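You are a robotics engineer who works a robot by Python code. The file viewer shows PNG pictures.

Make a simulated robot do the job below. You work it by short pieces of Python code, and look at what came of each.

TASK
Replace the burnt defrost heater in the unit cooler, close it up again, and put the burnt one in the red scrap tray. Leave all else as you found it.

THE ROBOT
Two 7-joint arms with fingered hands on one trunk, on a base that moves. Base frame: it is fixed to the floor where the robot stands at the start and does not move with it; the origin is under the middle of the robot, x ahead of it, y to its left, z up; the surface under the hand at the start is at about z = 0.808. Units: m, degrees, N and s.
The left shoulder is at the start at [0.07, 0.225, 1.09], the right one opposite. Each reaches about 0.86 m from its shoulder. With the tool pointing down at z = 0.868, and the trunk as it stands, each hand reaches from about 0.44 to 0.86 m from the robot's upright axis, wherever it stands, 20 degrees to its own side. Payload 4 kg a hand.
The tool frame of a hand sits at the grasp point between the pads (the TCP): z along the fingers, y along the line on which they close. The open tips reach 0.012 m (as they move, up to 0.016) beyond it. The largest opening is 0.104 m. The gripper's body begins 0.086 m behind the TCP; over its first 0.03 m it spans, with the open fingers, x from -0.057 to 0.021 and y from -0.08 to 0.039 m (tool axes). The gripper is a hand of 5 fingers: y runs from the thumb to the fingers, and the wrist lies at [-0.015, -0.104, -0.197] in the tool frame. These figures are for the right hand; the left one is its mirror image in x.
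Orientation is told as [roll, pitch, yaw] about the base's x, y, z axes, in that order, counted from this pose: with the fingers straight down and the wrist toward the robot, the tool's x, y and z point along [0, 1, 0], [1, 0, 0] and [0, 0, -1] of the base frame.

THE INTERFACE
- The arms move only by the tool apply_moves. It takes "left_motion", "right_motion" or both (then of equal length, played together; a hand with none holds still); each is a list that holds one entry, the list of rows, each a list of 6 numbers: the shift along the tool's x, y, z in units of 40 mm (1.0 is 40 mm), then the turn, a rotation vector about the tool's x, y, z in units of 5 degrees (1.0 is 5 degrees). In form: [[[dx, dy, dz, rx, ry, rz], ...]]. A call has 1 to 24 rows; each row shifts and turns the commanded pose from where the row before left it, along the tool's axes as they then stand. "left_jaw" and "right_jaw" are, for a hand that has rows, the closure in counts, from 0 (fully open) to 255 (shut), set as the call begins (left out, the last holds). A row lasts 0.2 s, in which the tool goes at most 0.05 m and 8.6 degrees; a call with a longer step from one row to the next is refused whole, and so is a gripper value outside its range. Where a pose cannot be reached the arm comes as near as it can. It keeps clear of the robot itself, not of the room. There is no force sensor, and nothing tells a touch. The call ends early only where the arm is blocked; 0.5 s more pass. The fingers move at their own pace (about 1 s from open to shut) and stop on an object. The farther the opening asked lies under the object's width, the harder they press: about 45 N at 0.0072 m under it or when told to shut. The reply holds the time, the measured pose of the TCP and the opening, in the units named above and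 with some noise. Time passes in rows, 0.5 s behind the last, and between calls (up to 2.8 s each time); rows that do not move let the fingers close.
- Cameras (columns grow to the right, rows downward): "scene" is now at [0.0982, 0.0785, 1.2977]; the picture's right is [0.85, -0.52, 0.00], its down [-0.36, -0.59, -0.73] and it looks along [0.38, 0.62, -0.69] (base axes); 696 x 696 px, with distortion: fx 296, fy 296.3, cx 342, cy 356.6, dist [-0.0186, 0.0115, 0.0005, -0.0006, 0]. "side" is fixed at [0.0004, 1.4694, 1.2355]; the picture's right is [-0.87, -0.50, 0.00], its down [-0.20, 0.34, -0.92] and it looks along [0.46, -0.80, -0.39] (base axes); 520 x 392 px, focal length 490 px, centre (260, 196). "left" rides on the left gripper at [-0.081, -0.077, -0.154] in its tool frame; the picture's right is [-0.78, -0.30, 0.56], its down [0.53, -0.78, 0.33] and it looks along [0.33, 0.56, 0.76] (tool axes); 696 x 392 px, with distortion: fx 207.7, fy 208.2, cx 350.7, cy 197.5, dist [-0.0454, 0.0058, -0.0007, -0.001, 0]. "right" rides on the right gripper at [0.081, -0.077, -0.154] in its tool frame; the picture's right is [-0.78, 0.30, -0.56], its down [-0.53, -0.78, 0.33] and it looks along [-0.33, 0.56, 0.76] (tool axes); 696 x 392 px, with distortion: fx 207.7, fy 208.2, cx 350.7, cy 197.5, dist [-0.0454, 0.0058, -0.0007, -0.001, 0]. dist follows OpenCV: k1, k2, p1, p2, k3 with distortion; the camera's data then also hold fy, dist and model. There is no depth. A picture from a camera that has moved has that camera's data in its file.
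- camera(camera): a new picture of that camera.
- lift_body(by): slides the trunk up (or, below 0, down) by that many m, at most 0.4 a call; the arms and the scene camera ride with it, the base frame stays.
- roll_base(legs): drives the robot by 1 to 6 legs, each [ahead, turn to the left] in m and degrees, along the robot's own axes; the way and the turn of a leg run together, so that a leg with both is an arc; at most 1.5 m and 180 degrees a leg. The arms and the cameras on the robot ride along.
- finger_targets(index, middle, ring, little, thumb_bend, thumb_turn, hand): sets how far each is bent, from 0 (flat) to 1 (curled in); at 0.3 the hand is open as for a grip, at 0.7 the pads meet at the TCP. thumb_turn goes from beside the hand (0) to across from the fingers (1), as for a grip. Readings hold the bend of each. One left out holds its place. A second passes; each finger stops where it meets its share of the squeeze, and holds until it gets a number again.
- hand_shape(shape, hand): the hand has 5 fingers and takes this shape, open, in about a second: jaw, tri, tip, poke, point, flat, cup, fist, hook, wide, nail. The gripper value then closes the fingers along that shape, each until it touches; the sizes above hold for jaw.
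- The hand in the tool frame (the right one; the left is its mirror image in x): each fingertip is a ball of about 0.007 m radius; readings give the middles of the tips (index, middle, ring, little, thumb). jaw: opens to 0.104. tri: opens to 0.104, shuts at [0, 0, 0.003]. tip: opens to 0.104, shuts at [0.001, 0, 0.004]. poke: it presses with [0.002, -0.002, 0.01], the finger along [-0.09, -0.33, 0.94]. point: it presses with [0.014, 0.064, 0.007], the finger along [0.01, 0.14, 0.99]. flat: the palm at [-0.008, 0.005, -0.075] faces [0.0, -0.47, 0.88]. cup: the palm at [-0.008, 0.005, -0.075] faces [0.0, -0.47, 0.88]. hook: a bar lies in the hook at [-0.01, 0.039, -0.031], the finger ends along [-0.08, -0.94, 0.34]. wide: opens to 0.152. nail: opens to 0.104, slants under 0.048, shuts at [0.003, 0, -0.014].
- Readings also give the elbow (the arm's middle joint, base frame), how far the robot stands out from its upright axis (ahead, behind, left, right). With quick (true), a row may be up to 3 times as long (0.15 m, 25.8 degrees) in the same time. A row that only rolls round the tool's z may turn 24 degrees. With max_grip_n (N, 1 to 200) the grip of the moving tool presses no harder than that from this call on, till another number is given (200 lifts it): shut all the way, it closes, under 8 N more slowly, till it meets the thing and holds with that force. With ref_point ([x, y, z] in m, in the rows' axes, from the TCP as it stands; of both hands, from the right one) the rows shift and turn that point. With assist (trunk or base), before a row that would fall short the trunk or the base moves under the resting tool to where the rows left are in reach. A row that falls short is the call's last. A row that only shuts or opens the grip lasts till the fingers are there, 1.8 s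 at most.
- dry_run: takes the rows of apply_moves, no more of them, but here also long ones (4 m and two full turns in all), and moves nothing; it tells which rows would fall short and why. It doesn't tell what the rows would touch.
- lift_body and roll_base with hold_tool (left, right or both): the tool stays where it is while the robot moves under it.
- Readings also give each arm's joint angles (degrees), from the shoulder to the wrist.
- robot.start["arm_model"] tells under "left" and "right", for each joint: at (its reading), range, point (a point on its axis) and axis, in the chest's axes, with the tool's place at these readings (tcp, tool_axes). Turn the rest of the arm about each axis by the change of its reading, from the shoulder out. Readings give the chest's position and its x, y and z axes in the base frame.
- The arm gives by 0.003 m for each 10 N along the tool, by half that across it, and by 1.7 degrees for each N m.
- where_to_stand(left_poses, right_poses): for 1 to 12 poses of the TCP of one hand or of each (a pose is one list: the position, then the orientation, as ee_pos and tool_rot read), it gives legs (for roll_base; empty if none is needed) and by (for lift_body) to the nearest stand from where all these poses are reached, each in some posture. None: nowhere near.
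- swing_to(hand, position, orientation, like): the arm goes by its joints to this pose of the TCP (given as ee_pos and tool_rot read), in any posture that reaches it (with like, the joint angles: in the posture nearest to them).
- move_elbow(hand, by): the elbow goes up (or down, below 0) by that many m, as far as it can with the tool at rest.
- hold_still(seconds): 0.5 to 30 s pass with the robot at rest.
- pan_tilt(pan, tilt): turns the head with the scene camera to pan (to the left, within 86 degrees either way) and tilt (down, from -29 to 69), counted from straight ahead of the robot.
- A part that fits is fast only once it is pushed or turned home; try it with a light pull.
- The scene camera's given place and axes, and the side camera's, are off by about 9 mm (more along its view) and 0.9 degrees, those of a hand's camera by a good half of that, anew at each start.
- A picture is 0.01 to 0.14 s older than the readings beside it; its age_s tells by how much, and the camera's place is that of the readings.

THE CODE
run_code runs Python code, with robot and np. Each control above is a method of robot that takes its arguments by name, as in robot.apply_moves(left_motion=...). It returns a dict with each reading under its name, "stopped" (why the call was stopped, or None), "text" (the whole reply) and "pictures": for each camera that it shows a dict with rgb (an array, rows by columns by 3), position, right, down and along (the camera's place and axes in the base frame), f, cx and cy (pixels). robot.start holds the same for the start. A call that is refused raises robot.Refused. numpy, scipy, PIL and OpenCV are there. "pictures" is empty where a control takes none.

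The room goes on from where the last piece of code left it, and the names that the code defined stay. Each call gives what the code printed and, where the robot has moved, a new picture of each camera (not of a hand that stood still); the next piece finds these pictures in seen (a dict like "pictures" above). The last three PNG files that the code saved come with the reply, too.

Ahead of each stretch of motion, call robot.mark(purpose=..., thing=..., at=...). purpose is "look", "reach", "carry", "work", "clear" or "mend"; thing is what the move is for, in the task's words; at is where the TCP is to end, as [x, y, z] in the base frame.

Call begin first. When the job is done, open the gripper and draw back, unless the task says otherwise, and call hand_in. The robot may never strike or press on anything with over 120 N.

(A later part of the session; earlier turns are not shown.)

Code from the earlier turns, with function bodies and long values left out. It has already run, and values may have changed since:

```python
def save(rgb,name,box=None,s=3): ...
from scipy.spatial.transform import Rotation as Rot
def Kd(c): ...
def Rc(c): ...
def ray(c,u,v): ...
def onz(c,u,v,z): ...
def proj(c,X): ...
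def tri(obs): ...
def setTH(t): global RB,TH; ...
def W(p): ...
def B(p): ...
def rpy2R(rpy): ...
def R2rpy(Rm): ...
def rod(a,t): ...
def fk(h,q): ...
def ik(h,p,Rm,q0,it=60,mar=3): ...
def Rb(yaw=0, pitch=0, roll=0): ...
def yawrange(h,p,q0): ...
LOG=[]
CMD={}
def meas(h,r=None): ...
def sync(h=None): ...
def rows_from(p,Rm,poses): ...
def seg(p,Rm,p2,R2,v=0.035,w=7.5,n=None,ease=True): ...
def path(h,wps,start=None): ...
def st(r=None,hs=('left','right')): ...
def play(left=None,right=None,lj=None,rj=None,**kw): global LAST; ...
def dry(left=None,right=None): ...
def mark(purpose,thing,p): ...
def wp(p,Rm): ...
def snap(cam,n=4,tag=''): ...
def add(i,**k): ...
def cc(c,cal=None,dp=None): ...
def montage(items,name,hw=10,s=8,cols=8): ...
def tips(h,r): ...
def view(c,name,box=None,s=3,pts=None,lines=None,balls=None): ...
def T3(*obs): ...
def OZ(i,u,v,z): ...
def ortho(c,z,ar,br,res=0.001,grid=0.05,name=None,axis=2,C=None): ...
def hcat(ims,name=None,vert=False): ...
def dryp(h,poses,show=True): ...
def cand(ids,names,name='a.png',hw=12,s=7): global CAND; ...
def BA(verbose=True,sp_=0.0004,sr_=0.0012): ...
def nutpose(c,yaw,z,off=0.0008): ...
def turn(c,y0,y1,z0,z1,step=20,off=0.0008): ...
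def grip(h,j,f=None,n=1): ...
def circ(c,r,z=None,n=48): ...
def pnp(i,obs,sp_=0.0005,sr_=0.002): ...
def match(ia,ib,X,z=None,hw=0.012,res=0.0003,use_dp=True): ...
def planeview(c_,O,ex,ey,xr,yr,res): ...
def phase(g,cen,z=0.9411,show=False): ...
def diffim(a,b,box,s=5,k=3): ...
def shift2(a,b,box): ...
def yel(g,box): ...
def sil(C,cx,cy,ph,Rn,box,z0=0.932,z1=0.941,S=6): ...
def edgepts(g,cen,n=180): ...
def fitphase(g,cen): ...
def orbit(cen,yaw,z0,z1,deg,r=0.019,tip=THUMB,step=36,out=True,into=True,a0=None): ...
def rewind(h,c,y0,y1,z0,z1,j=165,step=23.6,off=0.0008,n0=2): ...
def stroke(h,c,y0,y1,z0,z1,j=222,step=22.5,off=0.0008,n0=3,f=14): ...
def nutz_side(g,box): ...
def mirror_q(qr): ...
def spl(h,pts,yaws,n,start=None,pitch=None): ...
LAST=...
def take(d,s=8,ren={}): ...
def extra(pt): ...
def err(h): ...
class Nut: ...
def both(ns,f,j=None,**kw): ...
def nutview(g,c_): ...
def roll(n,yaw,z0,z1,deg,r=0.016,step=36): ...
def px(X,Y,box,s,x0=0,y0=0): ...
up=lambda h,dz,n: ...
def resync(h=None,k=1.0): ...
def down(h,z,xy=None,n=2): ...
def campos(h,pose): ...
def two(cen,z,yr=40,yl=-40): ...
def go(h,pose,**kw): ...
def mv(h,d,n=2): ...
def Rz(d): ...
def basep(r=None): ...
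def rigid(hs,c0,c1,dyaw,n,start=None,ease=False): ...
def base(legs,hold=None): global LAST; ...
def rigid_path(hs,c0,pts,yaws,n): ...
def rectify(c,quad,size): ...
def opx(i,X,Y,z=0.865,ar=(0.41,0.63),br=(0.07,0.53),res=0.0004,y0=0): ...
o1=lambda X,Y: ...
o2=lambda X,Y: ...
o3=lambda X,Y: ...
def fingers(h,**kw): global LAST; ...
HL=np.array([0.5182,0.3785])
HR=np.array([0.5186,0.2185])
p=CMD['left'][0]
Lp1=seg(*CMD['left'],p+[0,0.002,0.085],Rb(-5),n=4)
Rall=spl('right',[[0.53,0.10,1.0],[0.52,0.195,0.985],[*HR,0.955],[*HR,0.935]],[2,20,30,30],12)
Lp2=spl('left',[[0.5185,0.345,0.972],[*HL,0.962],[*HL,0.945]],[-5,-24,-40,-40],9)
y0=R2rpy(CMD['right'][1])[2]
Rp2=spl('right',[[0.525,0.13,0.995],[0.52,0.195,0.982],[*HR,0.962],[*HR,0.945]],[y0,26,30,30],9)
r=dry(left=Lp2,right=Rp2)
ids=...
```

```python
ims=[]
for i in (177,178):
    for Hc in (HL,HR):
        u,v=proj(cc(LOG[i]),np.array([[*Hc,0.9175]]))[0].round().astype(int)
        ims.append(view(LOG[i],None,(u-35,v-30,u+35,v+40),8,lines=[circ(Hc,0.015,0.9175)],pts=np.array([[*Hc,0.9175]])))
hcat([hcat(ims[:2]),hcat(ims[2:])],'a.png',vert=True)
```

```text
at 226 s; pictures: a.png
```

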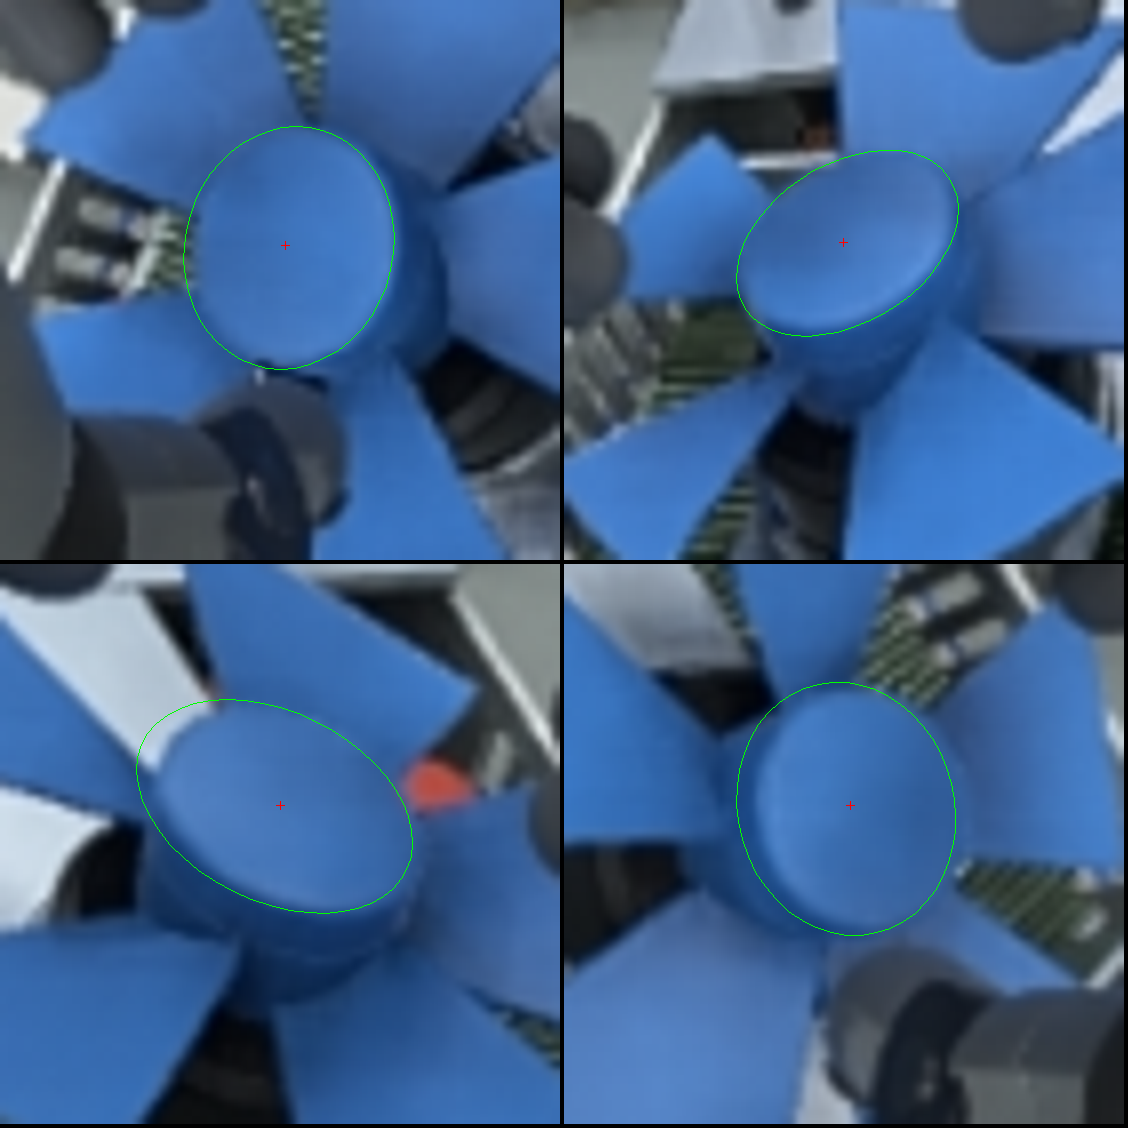

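```python
resync(k=0.8)
play(left=down('left',0.9188,HL,2),right=down('right',0.9188,HR+[0.0005,-0.0003],2));st();print(LAST['left_bend'],LAST['right_bend'])
g0=[snap(k,6,'at hubs')['id'] for k in ['scene','side','left','right']];print(g0)
ims=[]
for i in g0[2:]:
    for Hc in (HL,HR):
        u,v=proj(cc(LOG[i]),np.array([[*Hc,0.9175]]))[0].round().astype(int)
        ims.append(view(LOG[i],None,(u-55,v-50,u+55,v+60),5,lines=[circ(Hc,0.015,0.9175)]))
hcat([hcat(ims[:2]),hcat(ims[2:])],'a.png',vert=True)
```

```text
left p [0.5176 0.3793 0.9226] rpy [ -0.1   0.2 -40.1] err mm [-0.6  0.8  3.8] deg [ 0.1  0.2 -0.1] gap 0.0437 q [76.0, 47.0, -97.5, 122.0, 45.4, -52.7, 48.4]
right p [0.5178 0.2204 0.9207] rpy [ 0.   0.  29.7] err mm [-1.3  2.2  1.9] deg [ 0.   0.  -0.3] gap 0.0442 q [72.0, 44.6, -93.8, 123.6, -141.6, 62.1, -119.5]
t 227.2 stopped None chest [0.0591 0.2982 1.238 ] base [-0.0571, 0.2965, 23.0]
[0.54, 0.53, 0.95, 0.96, 0.53, 1.0] [0.53, 0.53, 0.95, 0.96, 0.52, 1.0]
[179, 180, 181, 182]
at 227 s; pictures: scene, right, left, side, a.png
```

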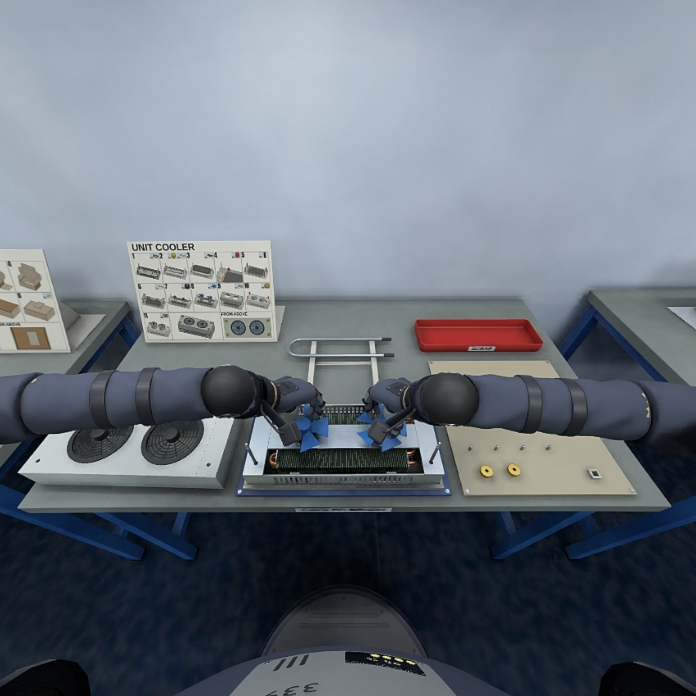

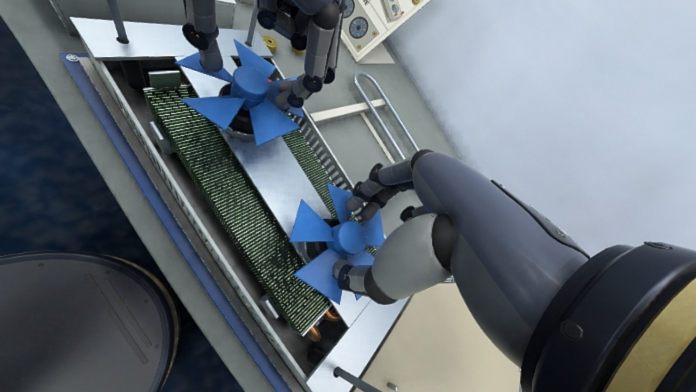

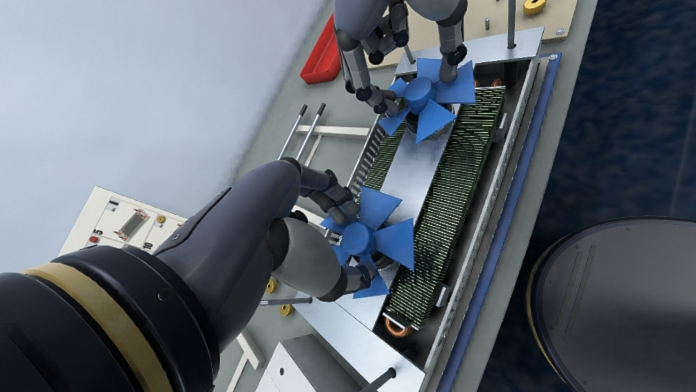

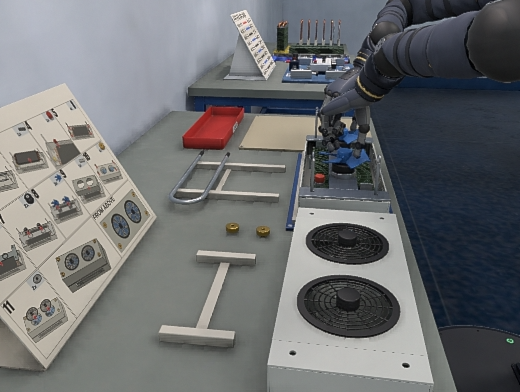

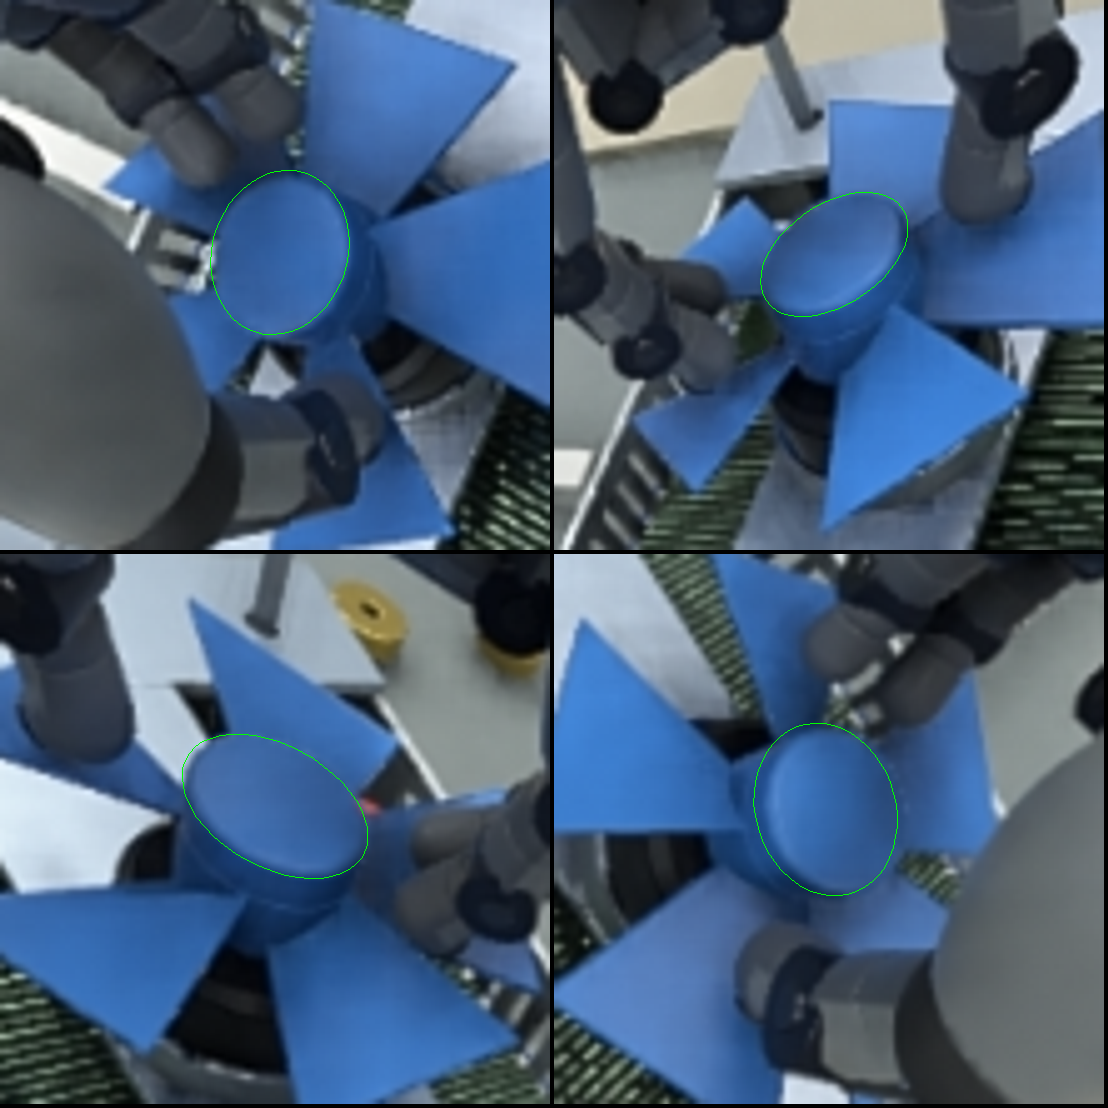

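```python
resync()
play(left=go('left',(np.r_[HL,0.9195],CMD['left'][1]),n=1),right=go('right',(np.r_[HR+[0.0003,0.0005],0.9192],CMD['right'][1]),n=1));st();print(LAST['left_bend'],LAST['right_bend'],LAST['left_fingertips'],LAST['right_fingertips'])
g1=[snap(k,6,'at hubs')['id'] for k in ['scene','side','left','right']];print(g1)
def hubviews(ids,name='a.png',z=0.9175,cs=None):
    ims=[]
    for i in ids:
        for Hc in cs or (HL,HR):
            u,v=proj(cc(LOG[i]),np.array([[*Hc,z]]))[0].round().astype(int)
            ims.append(view(LOG[i],None,(u-55,v-50,u+55,v+60),5,lines=[circ(Hc,0.015,z)]))
    hcat([hcat(ims[:2]),hcat(ims[2:])],name,vert=True)
hubviews(g1[2:])
```

```text
left p [0.5182 0.3781 0.9216] rpy [  0.    0.3 -40.3] err mm [ 0.  -0.4  2.1] deg [ 0.2  0.2 -0.3] gap 0.0442 q [76.0, 46.7, -97.5, 121.9, 45.4, -52.9, 48.4]
right p [0.5198 0.2189 0.9205] rpy [ 0.   0.  29.5] err mm [ 0.9 -0.1  1.3] deg [ 0.   0.  -0.5] gap 0.0438 q [72.2, 44.7, -93.8, 123.3, -141.2, 61.8, -119.9]
t 227.9 stopped None chest [0.0593 0.299  1.236 ] base [-0.0572, 0.2965, 23.0]
[0.54, 0.53, 0.95, 0.96, 0.53, 1.0] [0.53, 0.53, 0.95, 0.96, 0.54, 1.0] [[-0.0083, 0.028, 0.0048], [0.0092, 0.0288, 0.0037], [0.0253, -0.0069, -0.0549], [0.0366, -0.008, -0.0623], [0.0009, -0.0309, 0.0034]] [[0.0086, 0.0297, 0.0039], [-0.009, 0.0286, 0.003], [-0.024, -0.008, -0.0567], [-0.0358, -0.0081, -0.0612], [0.0003, -0.031, 0.003]]
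[183, 184, 185, 186]
at 228 s; pictures: scene, side, a.png
```

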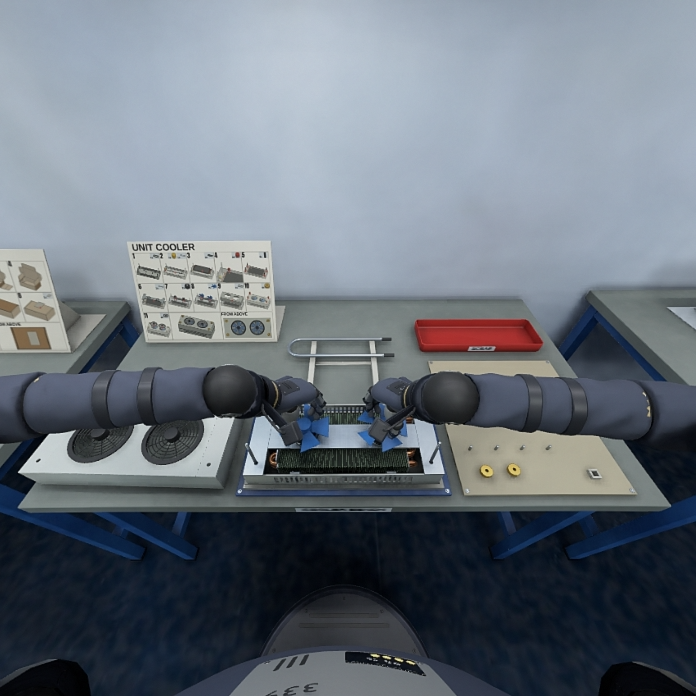

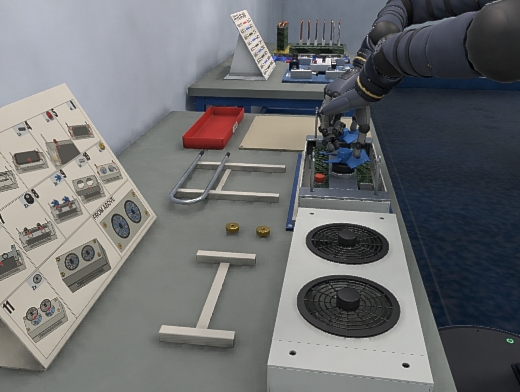

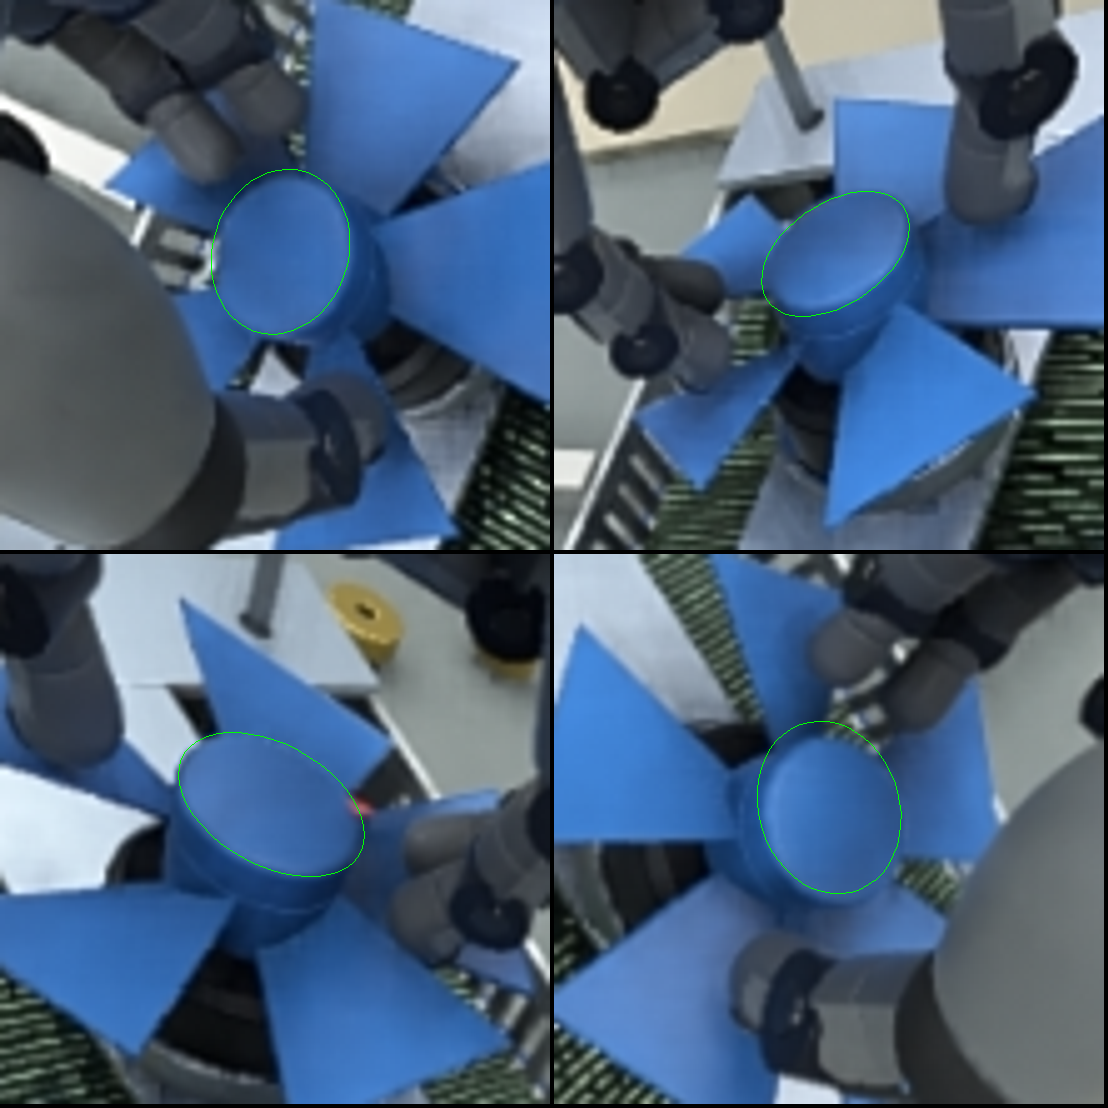

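```python
BC=np.array([0.5183,0.2985])
mark('mend','motor bracket',[BC[0],BC[1]-0.0025,0.8675])
pl,pr=CMD['left'][0],CMD['right'][0]
Lp=spl('left',[pl+[0,0,0.03],[0.5185,0.355,0.972],[0.5183,0.305,0.975]],[-40,-38,-25,-5],9)
Rp=spl('right',[pr+[0,0,0.035],[0.53,0.18,0.985],[0.56,0.02,1.0]],[30,30,22,10],9)
r=dry(left=Lp,right=Rp)
if 'every row' in r['text']:
    play(left=Lp,right=Rp,max_grip_n=30)
    LAST=robot.hand_shape(shape='jaw',hand='left')
    fingers('left',index=0.43,middle=0.43,thumb_bend=0.43,ring=0.15,little=0.15)
    st();resync()
```

```text
every row is in reach
left fingertips at the last pose, as now bent (base frame): [[0.388, 0.483, 0.967], [0.384, 0.5, 0.967], [0.345, 0.504, 1.026], [0.341, 0.514, 1.033], [0.329, 0.474, 0.968]]
right fingertips at the last pose, as now bent (base frame): [[0.529, 0.257, 0.994], [0.538, 0.242, 0.994], [0.517, 0.209, 1.053], [0.522, 0.199, 1.059], [0.483, 0.217, 0.994]]
left bend [0.32, 0.43, 0.15, 0.17, 0.48, 0.97] tips [[-0.0065, 0.055, 0.0039], [0.0112, 0.043, 0.0036], [0.0302, 0.0799, -0.0091], [0.0473, 0.0659, -0.0249], [-0.0021, -0.0433, 0.0035]] gap 0.0833 fingers
left p [0.5179 0.3054 0.9718] rpy [ 0.1  0.2 -5.3] err mm [-0.4  0.4 -3.2] deg [ 0.1  0.2 -0.3] gap 0.0833 q [77.2, 24.4, -91.2, 120.8, 40.0, -91.2, 90.7]
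right p [0.5604 0.0179 0.9975] rpy [ 0.4 -0.4 10.1] err mm [ 0.4 -2.1 -2.5] deg [ 0.5 -0.3  0.1] gap 0.0438 q [80.2, 73.2, -87.8, 122.4, -122.8, 57.7, -131.9]
t 233.8 stopped None chest [0.0606 0.2969 1.2398] base [-0.0571, 0.2965, 23.0]
at 234 s; pictures: scene, right, left, side
```

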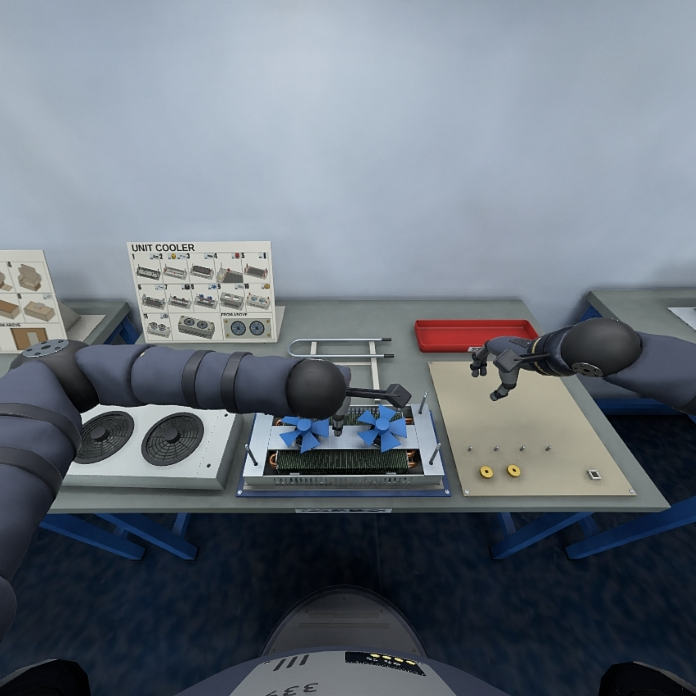

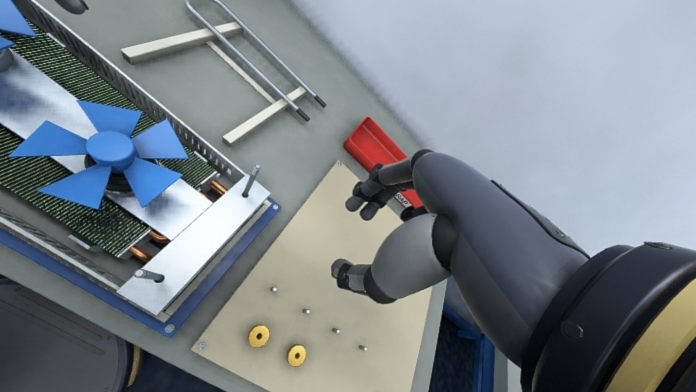

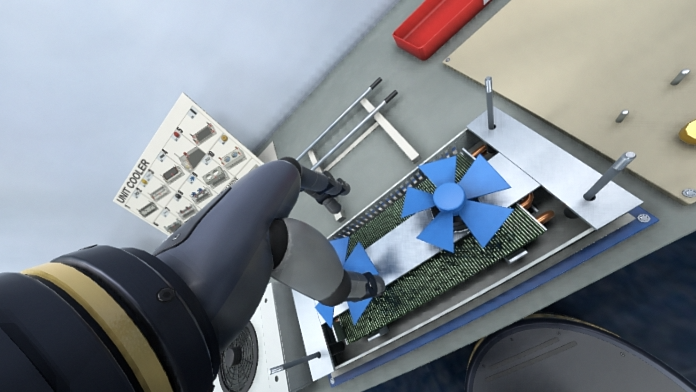

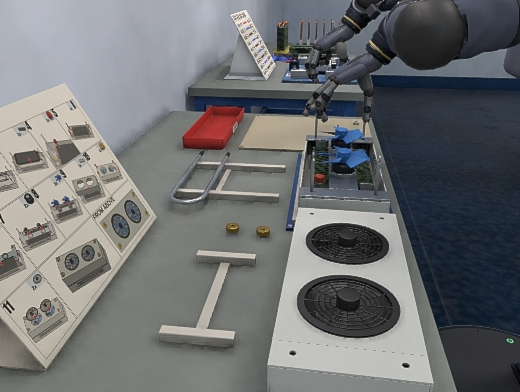

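```python
GB=np.array([BC[0],BC[1]-0.002])
Lp=spl('left',[[*GB,0.945],[*GB,0.874]],[-5,0.6,0.6,0.6],6,pitch=[0,-0.3,-0.3])
play(left=Lp);st(hs=['left']);print(LAST['left_bend'],LAST['left_fingertips'])
g0=[snap(k,6,'at spine open 2')['id'] for k in ['scene','side','left','right']];print(g0)
def tipsb(h,r=None):
    r=r or LAST;p,Rm=meas(h,r);return np.array([p+Rm@np.array(t) for t in r[h+'_fingertips']])
print(tipsb('left'))
view(LOG[g0[2]],'a.png',(250,130,470,350),5,balls=tipsb('left')[[0,1,4]]);view(LOG[g0[3]],'b.png',(0,0,300,250),4,balls=tipsb('left')[[0,1,4]])
```

```text
left p [0.5179 0.2966 0.8719] rpy [0.2 0.  0.1] err mm [-0.4  0.1 -2.1] deg [ 0.2  0.3 -0.5] gap 0.0836 q [68.0, 20.3, -99.6, 112.1, 27.3, -87.4, 98.7]
t 235.6 stopped None chest [0.0609 0.2987 1.2381] base [-0.0571, 0.2965, 23.0]
[0.32, 0.43, 0.15, 0.17, 0.48, 0.97] [[-0.0065, 0.055, 0.0039], [0.0112, 0.043, 0.0036], [0.0302, 0.0799, -0.0091], [0.0476, 0.065, -0.0243], [-0.0021, -0.0433, 0.0035]]
[187, 188, 189, 190]
[[0.5729 0.2902 0.868 ]
 [0.5609 0.3079 0.8683]
 [0.5977 0.3269 0.8811]
 [0.5828 0.3442 0.8964]
 [0.4746 0.2944 0.8684]]
at 236 s; pictures: scene, left, side, a.png, b.png
```

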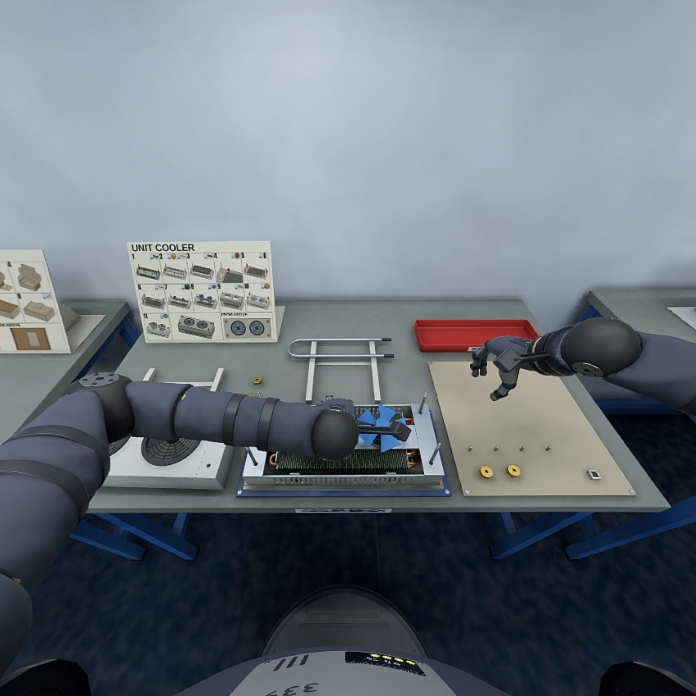

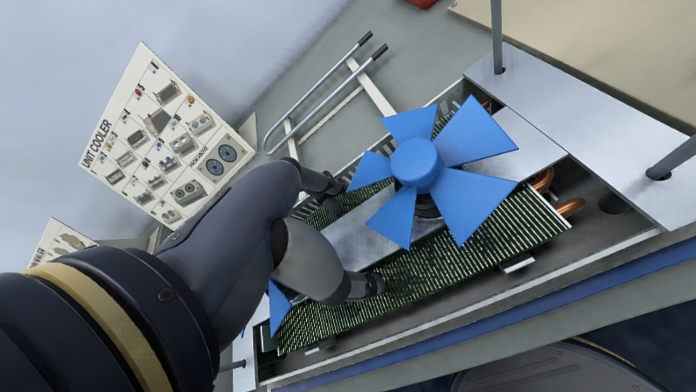

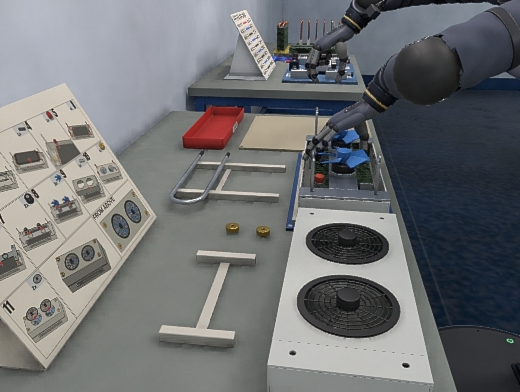

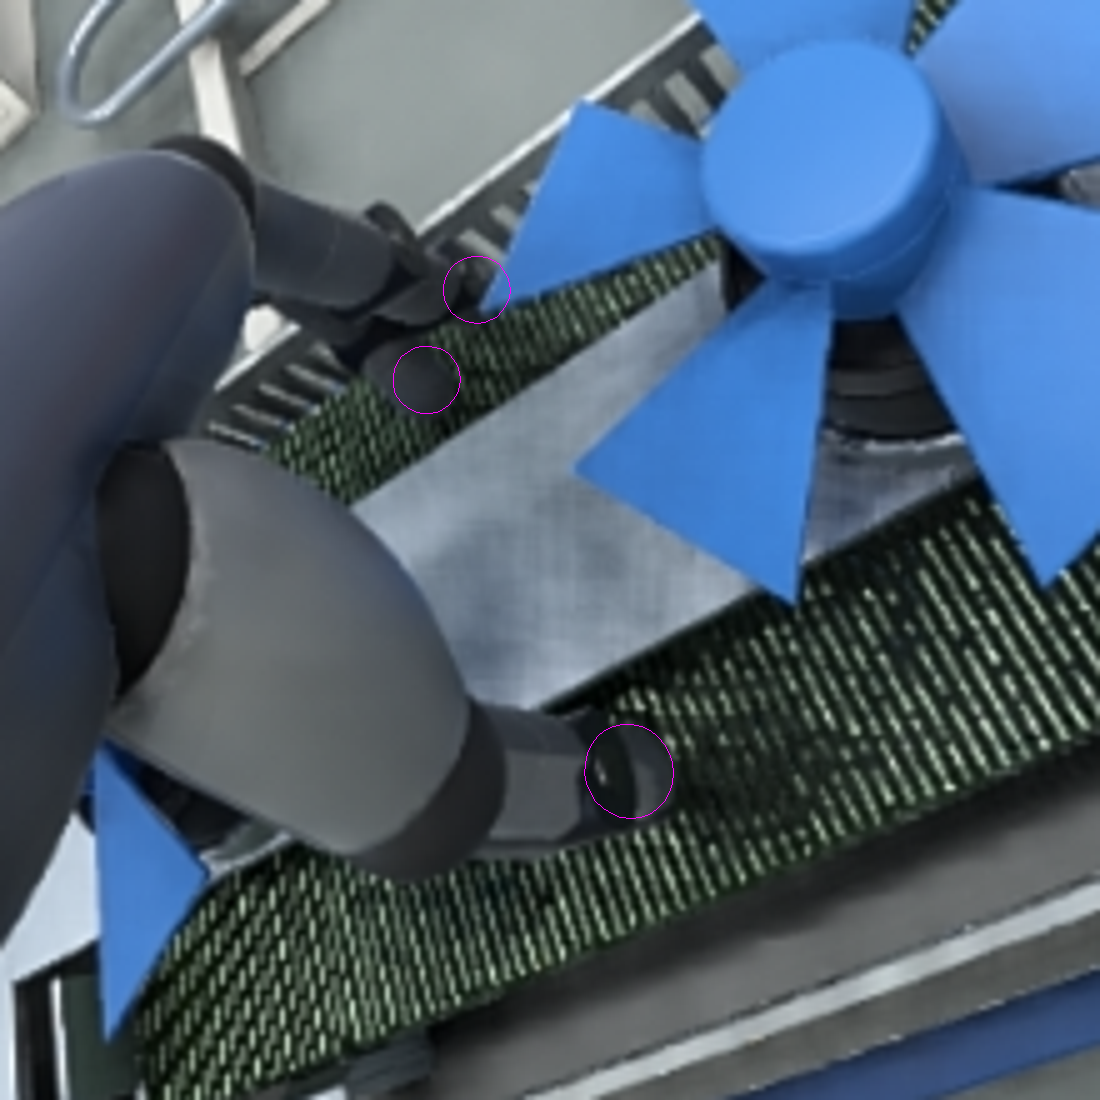

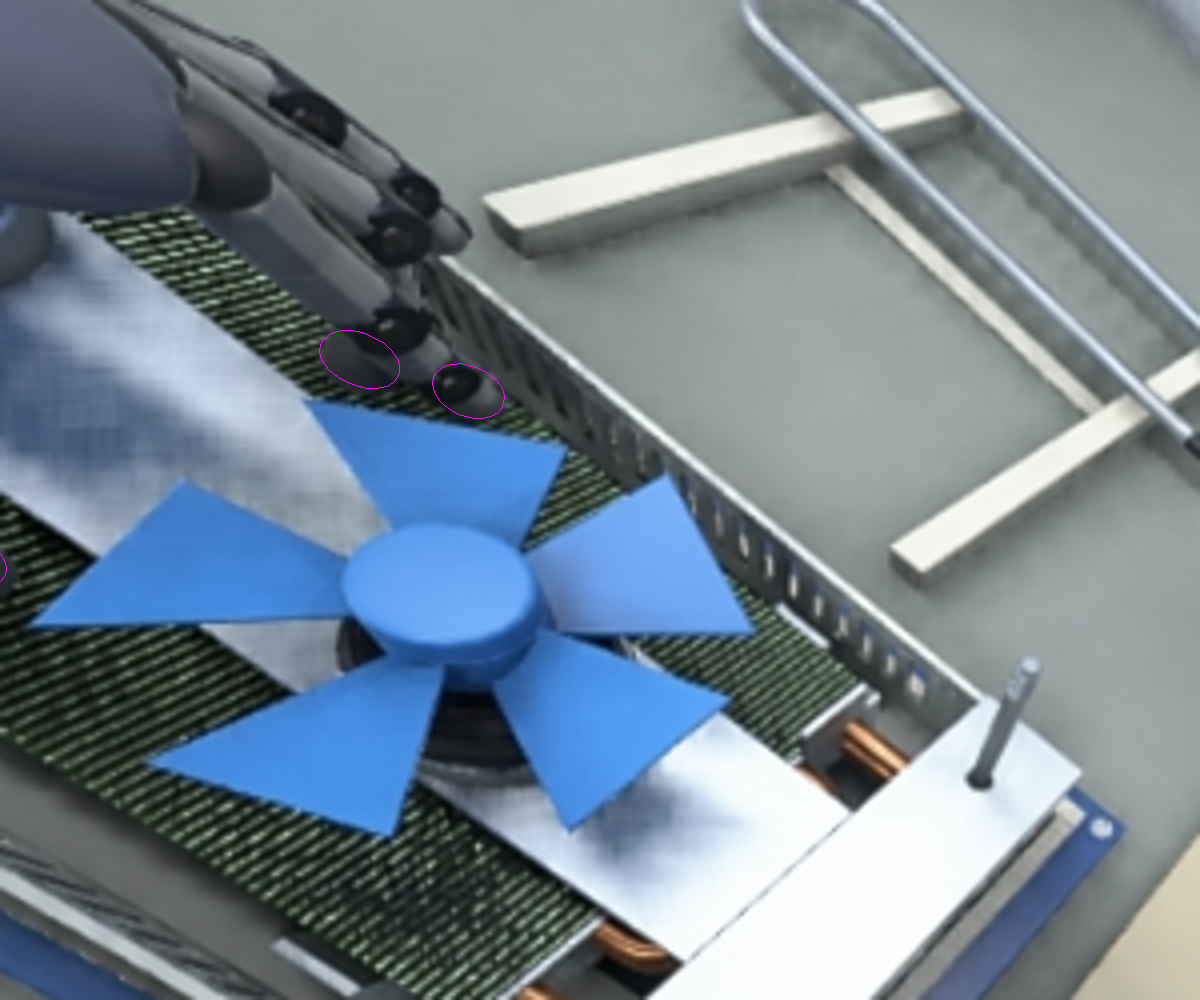

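```python
fingers('left',index=0.45,middle=0.45,thumb_bend=0.45,thumb_turn=1.0);st(hs=['left']);print(tipsb('left'))
```

```text
left bend [0.33, 0.45, 0.15, 0.17, 0.58, 0.98] tips [[-0.0056, 0.0529, 0.0035], [0.0103, 0.0392, 0.0034], [0.0302, 0.0799, -0.0091], [0.0474, 0.0658, -0.0252], [0.0005, -0.0399, 0.0034]] gap 0.0787 fingers
left p [0.518  0.2968 0.8724] rpy [ 0.1 -0.1  0.1] err mm [-0.3  0.3 -1.6] deg [ 0.1  0.2 -0.5] gap 0.0787 q [68.1, 20.3, -99.5, 112.1, 27.4, -87.5, 98.7]
t 236.6 stopped None chest [0.0609 0.299  1.2381] base [-0.0571, 0.2965, 23.0]
[[0.5709 0.2913 0.869 ]
 [0.5572 0.3071 0.8691]
 [0.5978 0.3271 0.8817]
 [0.5836 0.3442 0.8978]
 [0.4781 0.2972 0.8689]]
at 237 s; pictures: scene, left, side
```

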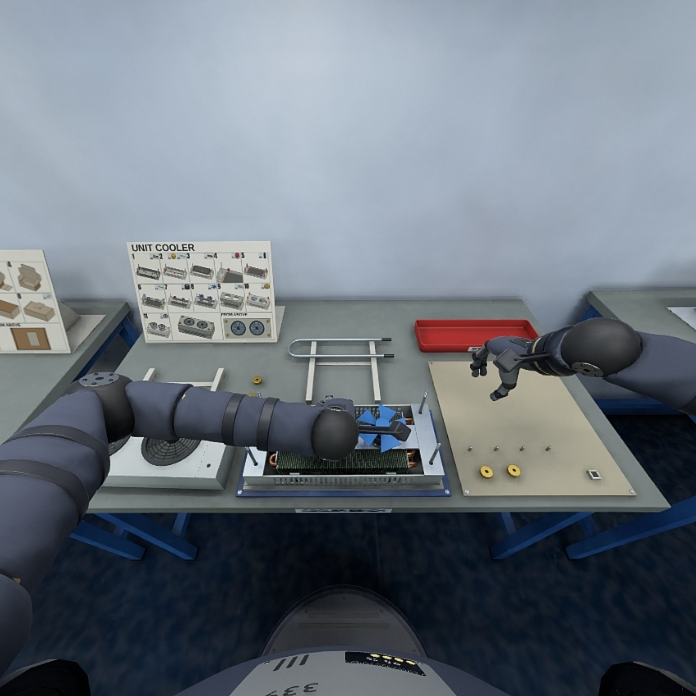

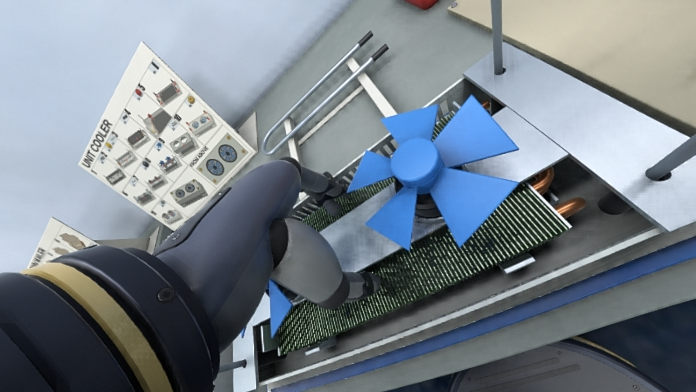

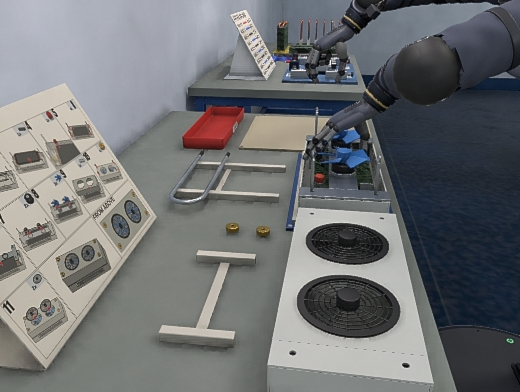

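```python
play(left=mv('left',[0,0,-0.0052],1));st(hs=['left']);print(LAST['left_bend'],LAST['left_fingertips'])
fingers('left',index=0.62,middle=0.62,thumb_bend=0.62,thumb_turn=1.0);st(hs=['left'])
LAST=robot.hold_still(seconds=1.0);print(LAST['left_bend'],LAST['left_fingertips'],LAST['left_finger_gap']);st(hs=['left']);print(tipsb('left'))
g1=[snap(k,6,'spine gripped 2')['id'] for k in ['scene','side','left','right']];print(g1)
view(LOG[g1[2]],'a.png',(250,130,470,350),5,balls=tipsb('left')[[0,1,4]]);view(LOG[g1[3]],'b.png',(0,0,300,250),4,balls=tipsb('left')[[0,1,4]])
```

```text
left p [0.5179 0.2987 0.8678] rpy [0.2 0.  0.1] err mm [-0.4  2.2 -1. ] deg [ 0.2  0.3 -0.5] gap 0.0796 q [67.5, 20.2, -99.9, 111.7, 26.7, -87.1, 98.9]
t 237.2 stopped None chest [0.061  0.2989 1.2381] base [-0.0571, 0.2965, 23.0]
[0.33, 0.45, 0.15, 0.16, 0.58, 0.98] [[-0.0063, 0.0541, 0.0036], [0.0103, 0.0392, 0.0034], [0.0302, 0.0799, -0.0091], [0.0474, 0.0658, -0.0252], [0.0005, -0.0399, 0.0034]]
left bend [0.4, 0.47, 0.15, 0.16, 0.61, 1.0] tips [[-0.0067, 0.0412, 0.0067], [0.0137, 0.0351, 0.0073], [0.0302, 0.0799, -0.0091], [0.0471, 0.0666, -0.0255], [0.0002, -0.0236, 0.0036]] gap 0.0489 fingers
left p [0.5142 0.297  0.8698] rpy [ 0.1 -0.1 -0.3] err mm [-4.1  0.5  1. ] deg [ 0.1  0.2 -0.9] gap 0.0489 q [67.5, 20.2, -99.9, 111.9, 26.8, -87.1, 98.8]
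t 238.5 stopped None chest [0.0599 0.2974 1.2405] base [-0.0572, 0.2965, 23.0]
[0.41, 0.48, 0.15, 0.16, 0.6, 1.0] [[-0.0067, 0.0403, 0.0067], [0.0132, 0.034, 0.0067], [0.0302, 0.0799, -0.0091], [0.0471, 0.0666, -0.0255], [-0.0005, -0.0238, 0.0037]] 0.0499
left p [0.5159 0.2965 0.8674] rpy [ 0.  -0.1 -0.2] err mm [-2.4  0.  -1.4] deg [-0.   0.2 -0.8] gap 0.0499 q [67.5, 20.3, -99.9, 111.9, 26.6, -87.0, 98.8]
t 239.5 stopped None chest [0.06   0.2972 1.2405] base [-0.0572, 0.2965, 23.0]
[[0.5562 0.2897 0.8608]
 [0.55   0.3096 0.8608]
 [0.5959 0.3265 0.8766]
 [0.5826 0.3434 0.893 ]
 [0.4921 0.2961 0.8637]]
[191, 192, 193, 194]
at 239 s; pictures: scene, left, side, a.png, b.png
```

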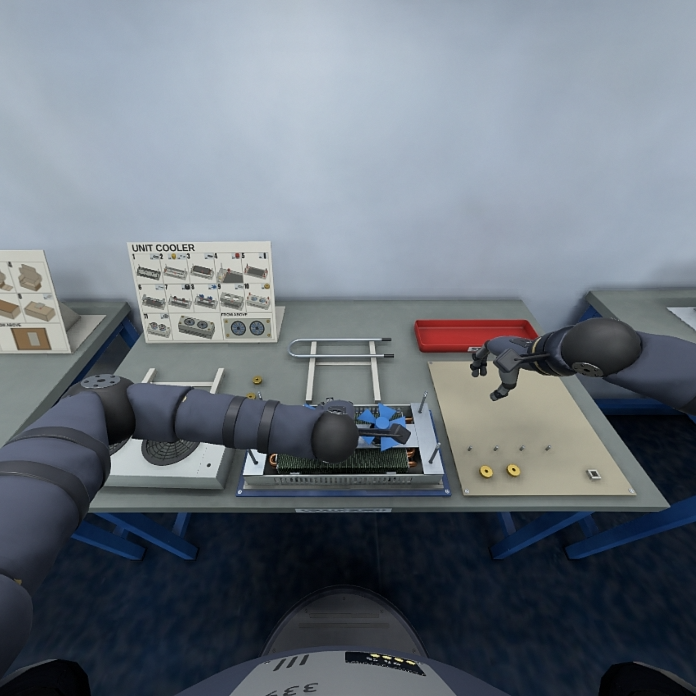

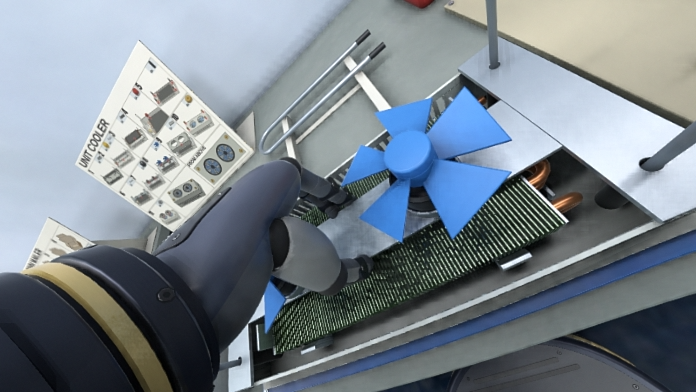

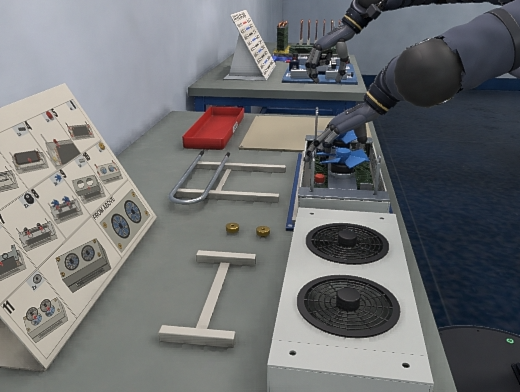

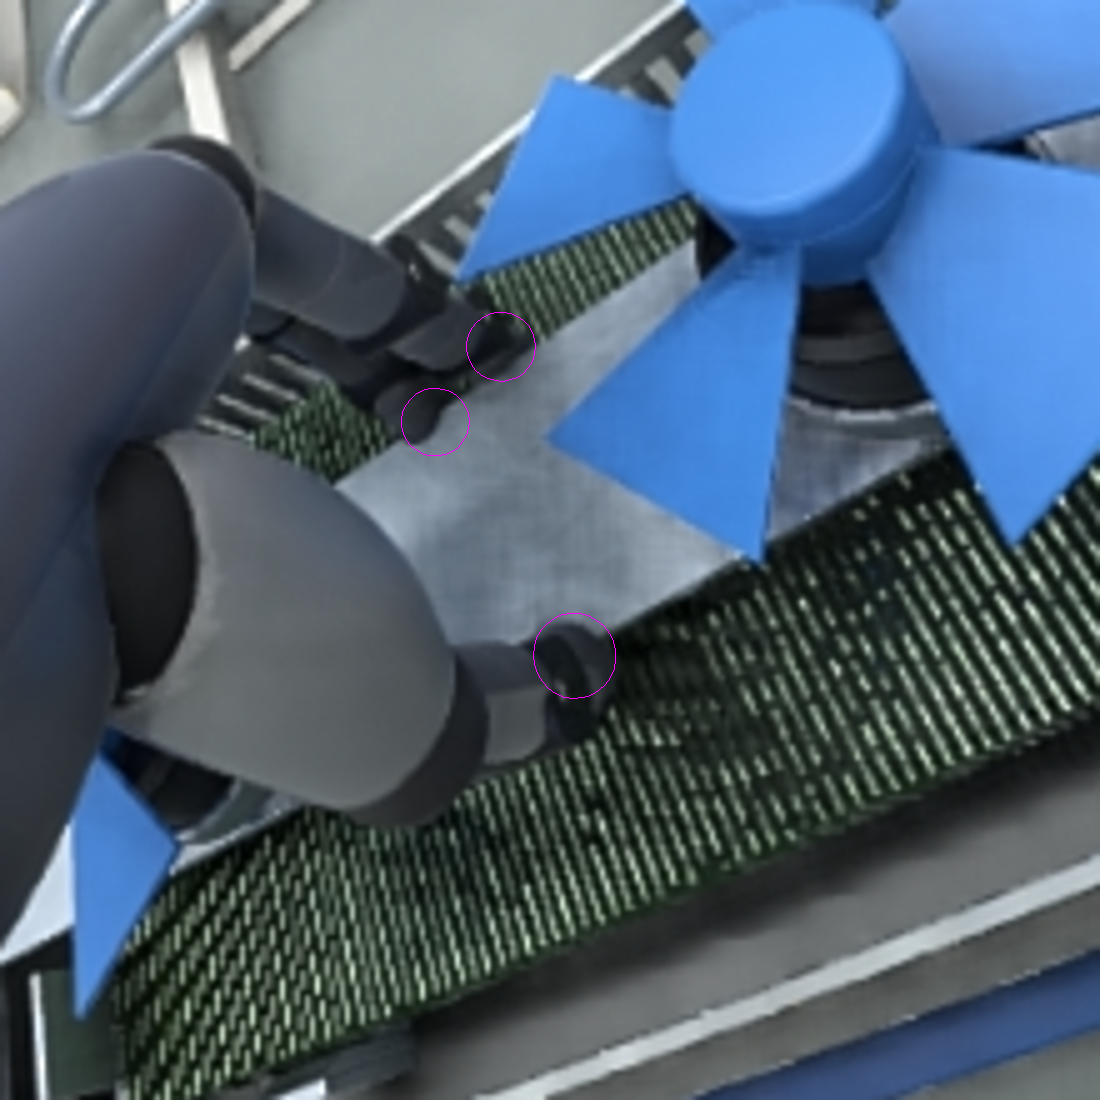

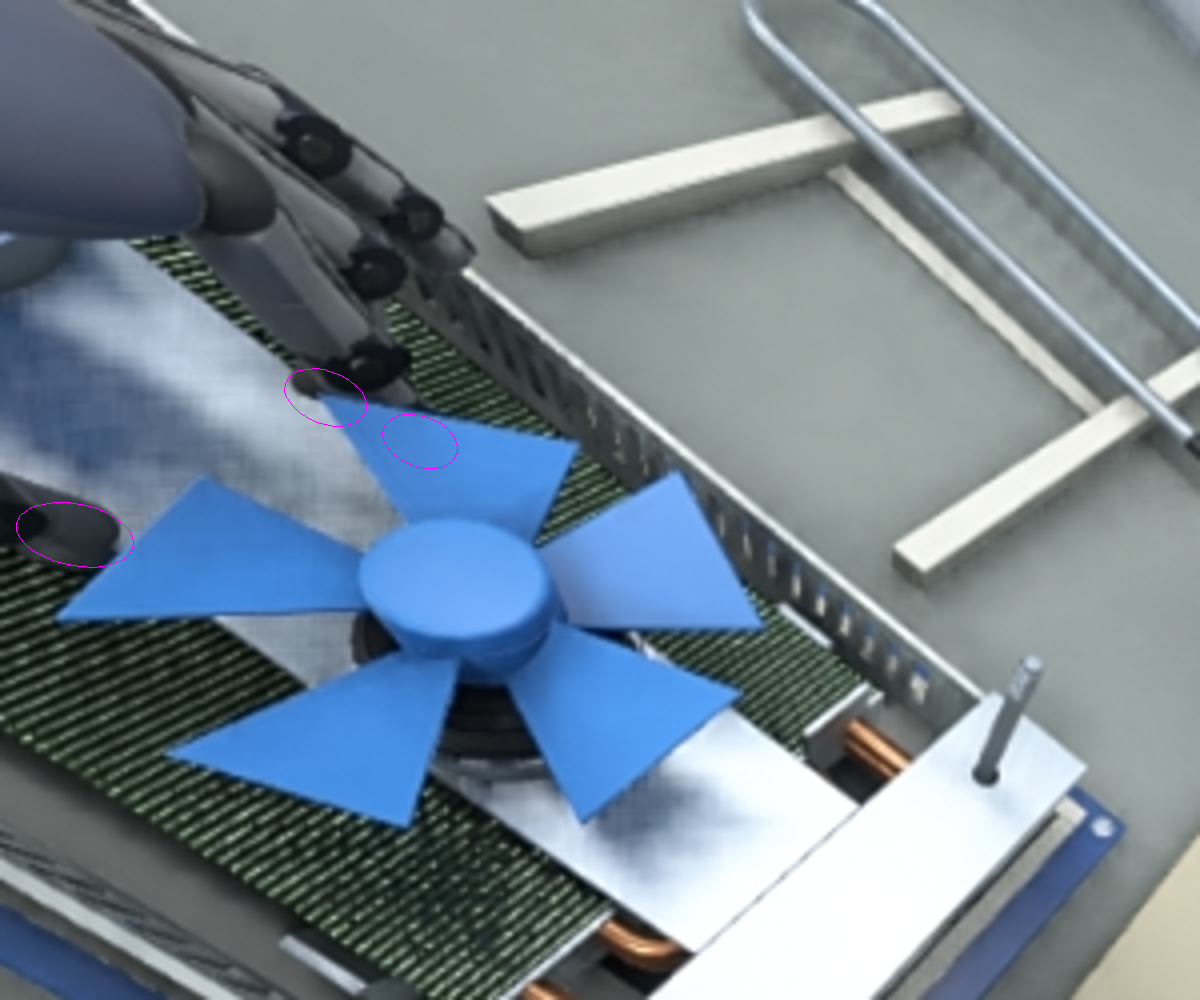

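```python
def brk(c,yaw=0.35,z=0.865,tilt=(0,0)):
    Q=Rot.from_euler('xyz',[tilt[0],tilt[1],yaw],degrees=True).as_matrix()
    f=lambda L_:np.array(L_)@Q.T+[c[0],c[1],z]
    o=[[.085,.2,0],[.085,.16,0],[.028,.16,0],[.028,-.16,0],[.085,-.16,0],[.085,-.2,0],[-.085,-.2,0],[-.085,-.16,0],[-.028,-.16,0],[-.028,.16,0],[-.085,.16,0],[-.085,.2,0],[.085,.2,0]]
    o=np.array(o);o=np.concatenate([np.linspace(o[i],o[i+1],12) for i in range(12)])
    t=np.linspace(0,2*np.pi,25)
    ls=[f(o)]+[f(np.c_[x+0.004*np.cos(t),y+0.004*np.sin(t),0*t]) for x in(-.06,.06) for y in(-.178,.178)]+[f(np.c_[0.015*np.cos(t),y+0.015*np.sin(t),0*t+0.0525]) for y in(-.08,.08)]
    return ls
hcat([view(LOG[i],None,(240,30,696,300),3,lines=brk((0.5183,0.2985))) for i in (189,193)],'a.png',vert=True)
hcat([view(LOG[i],None,(0,40,300,320),3,lines=brk((0.5183,0.2985))) for i in (190,194)],'b.png')
hcat([view(LOG[i],None,(290,110,400,215),7,lines=brk((0.5183,0.2985))) for i in (188,192)],'c.png')
```

```text
at 239 s; pictures: a.png, b.png, c.png
```

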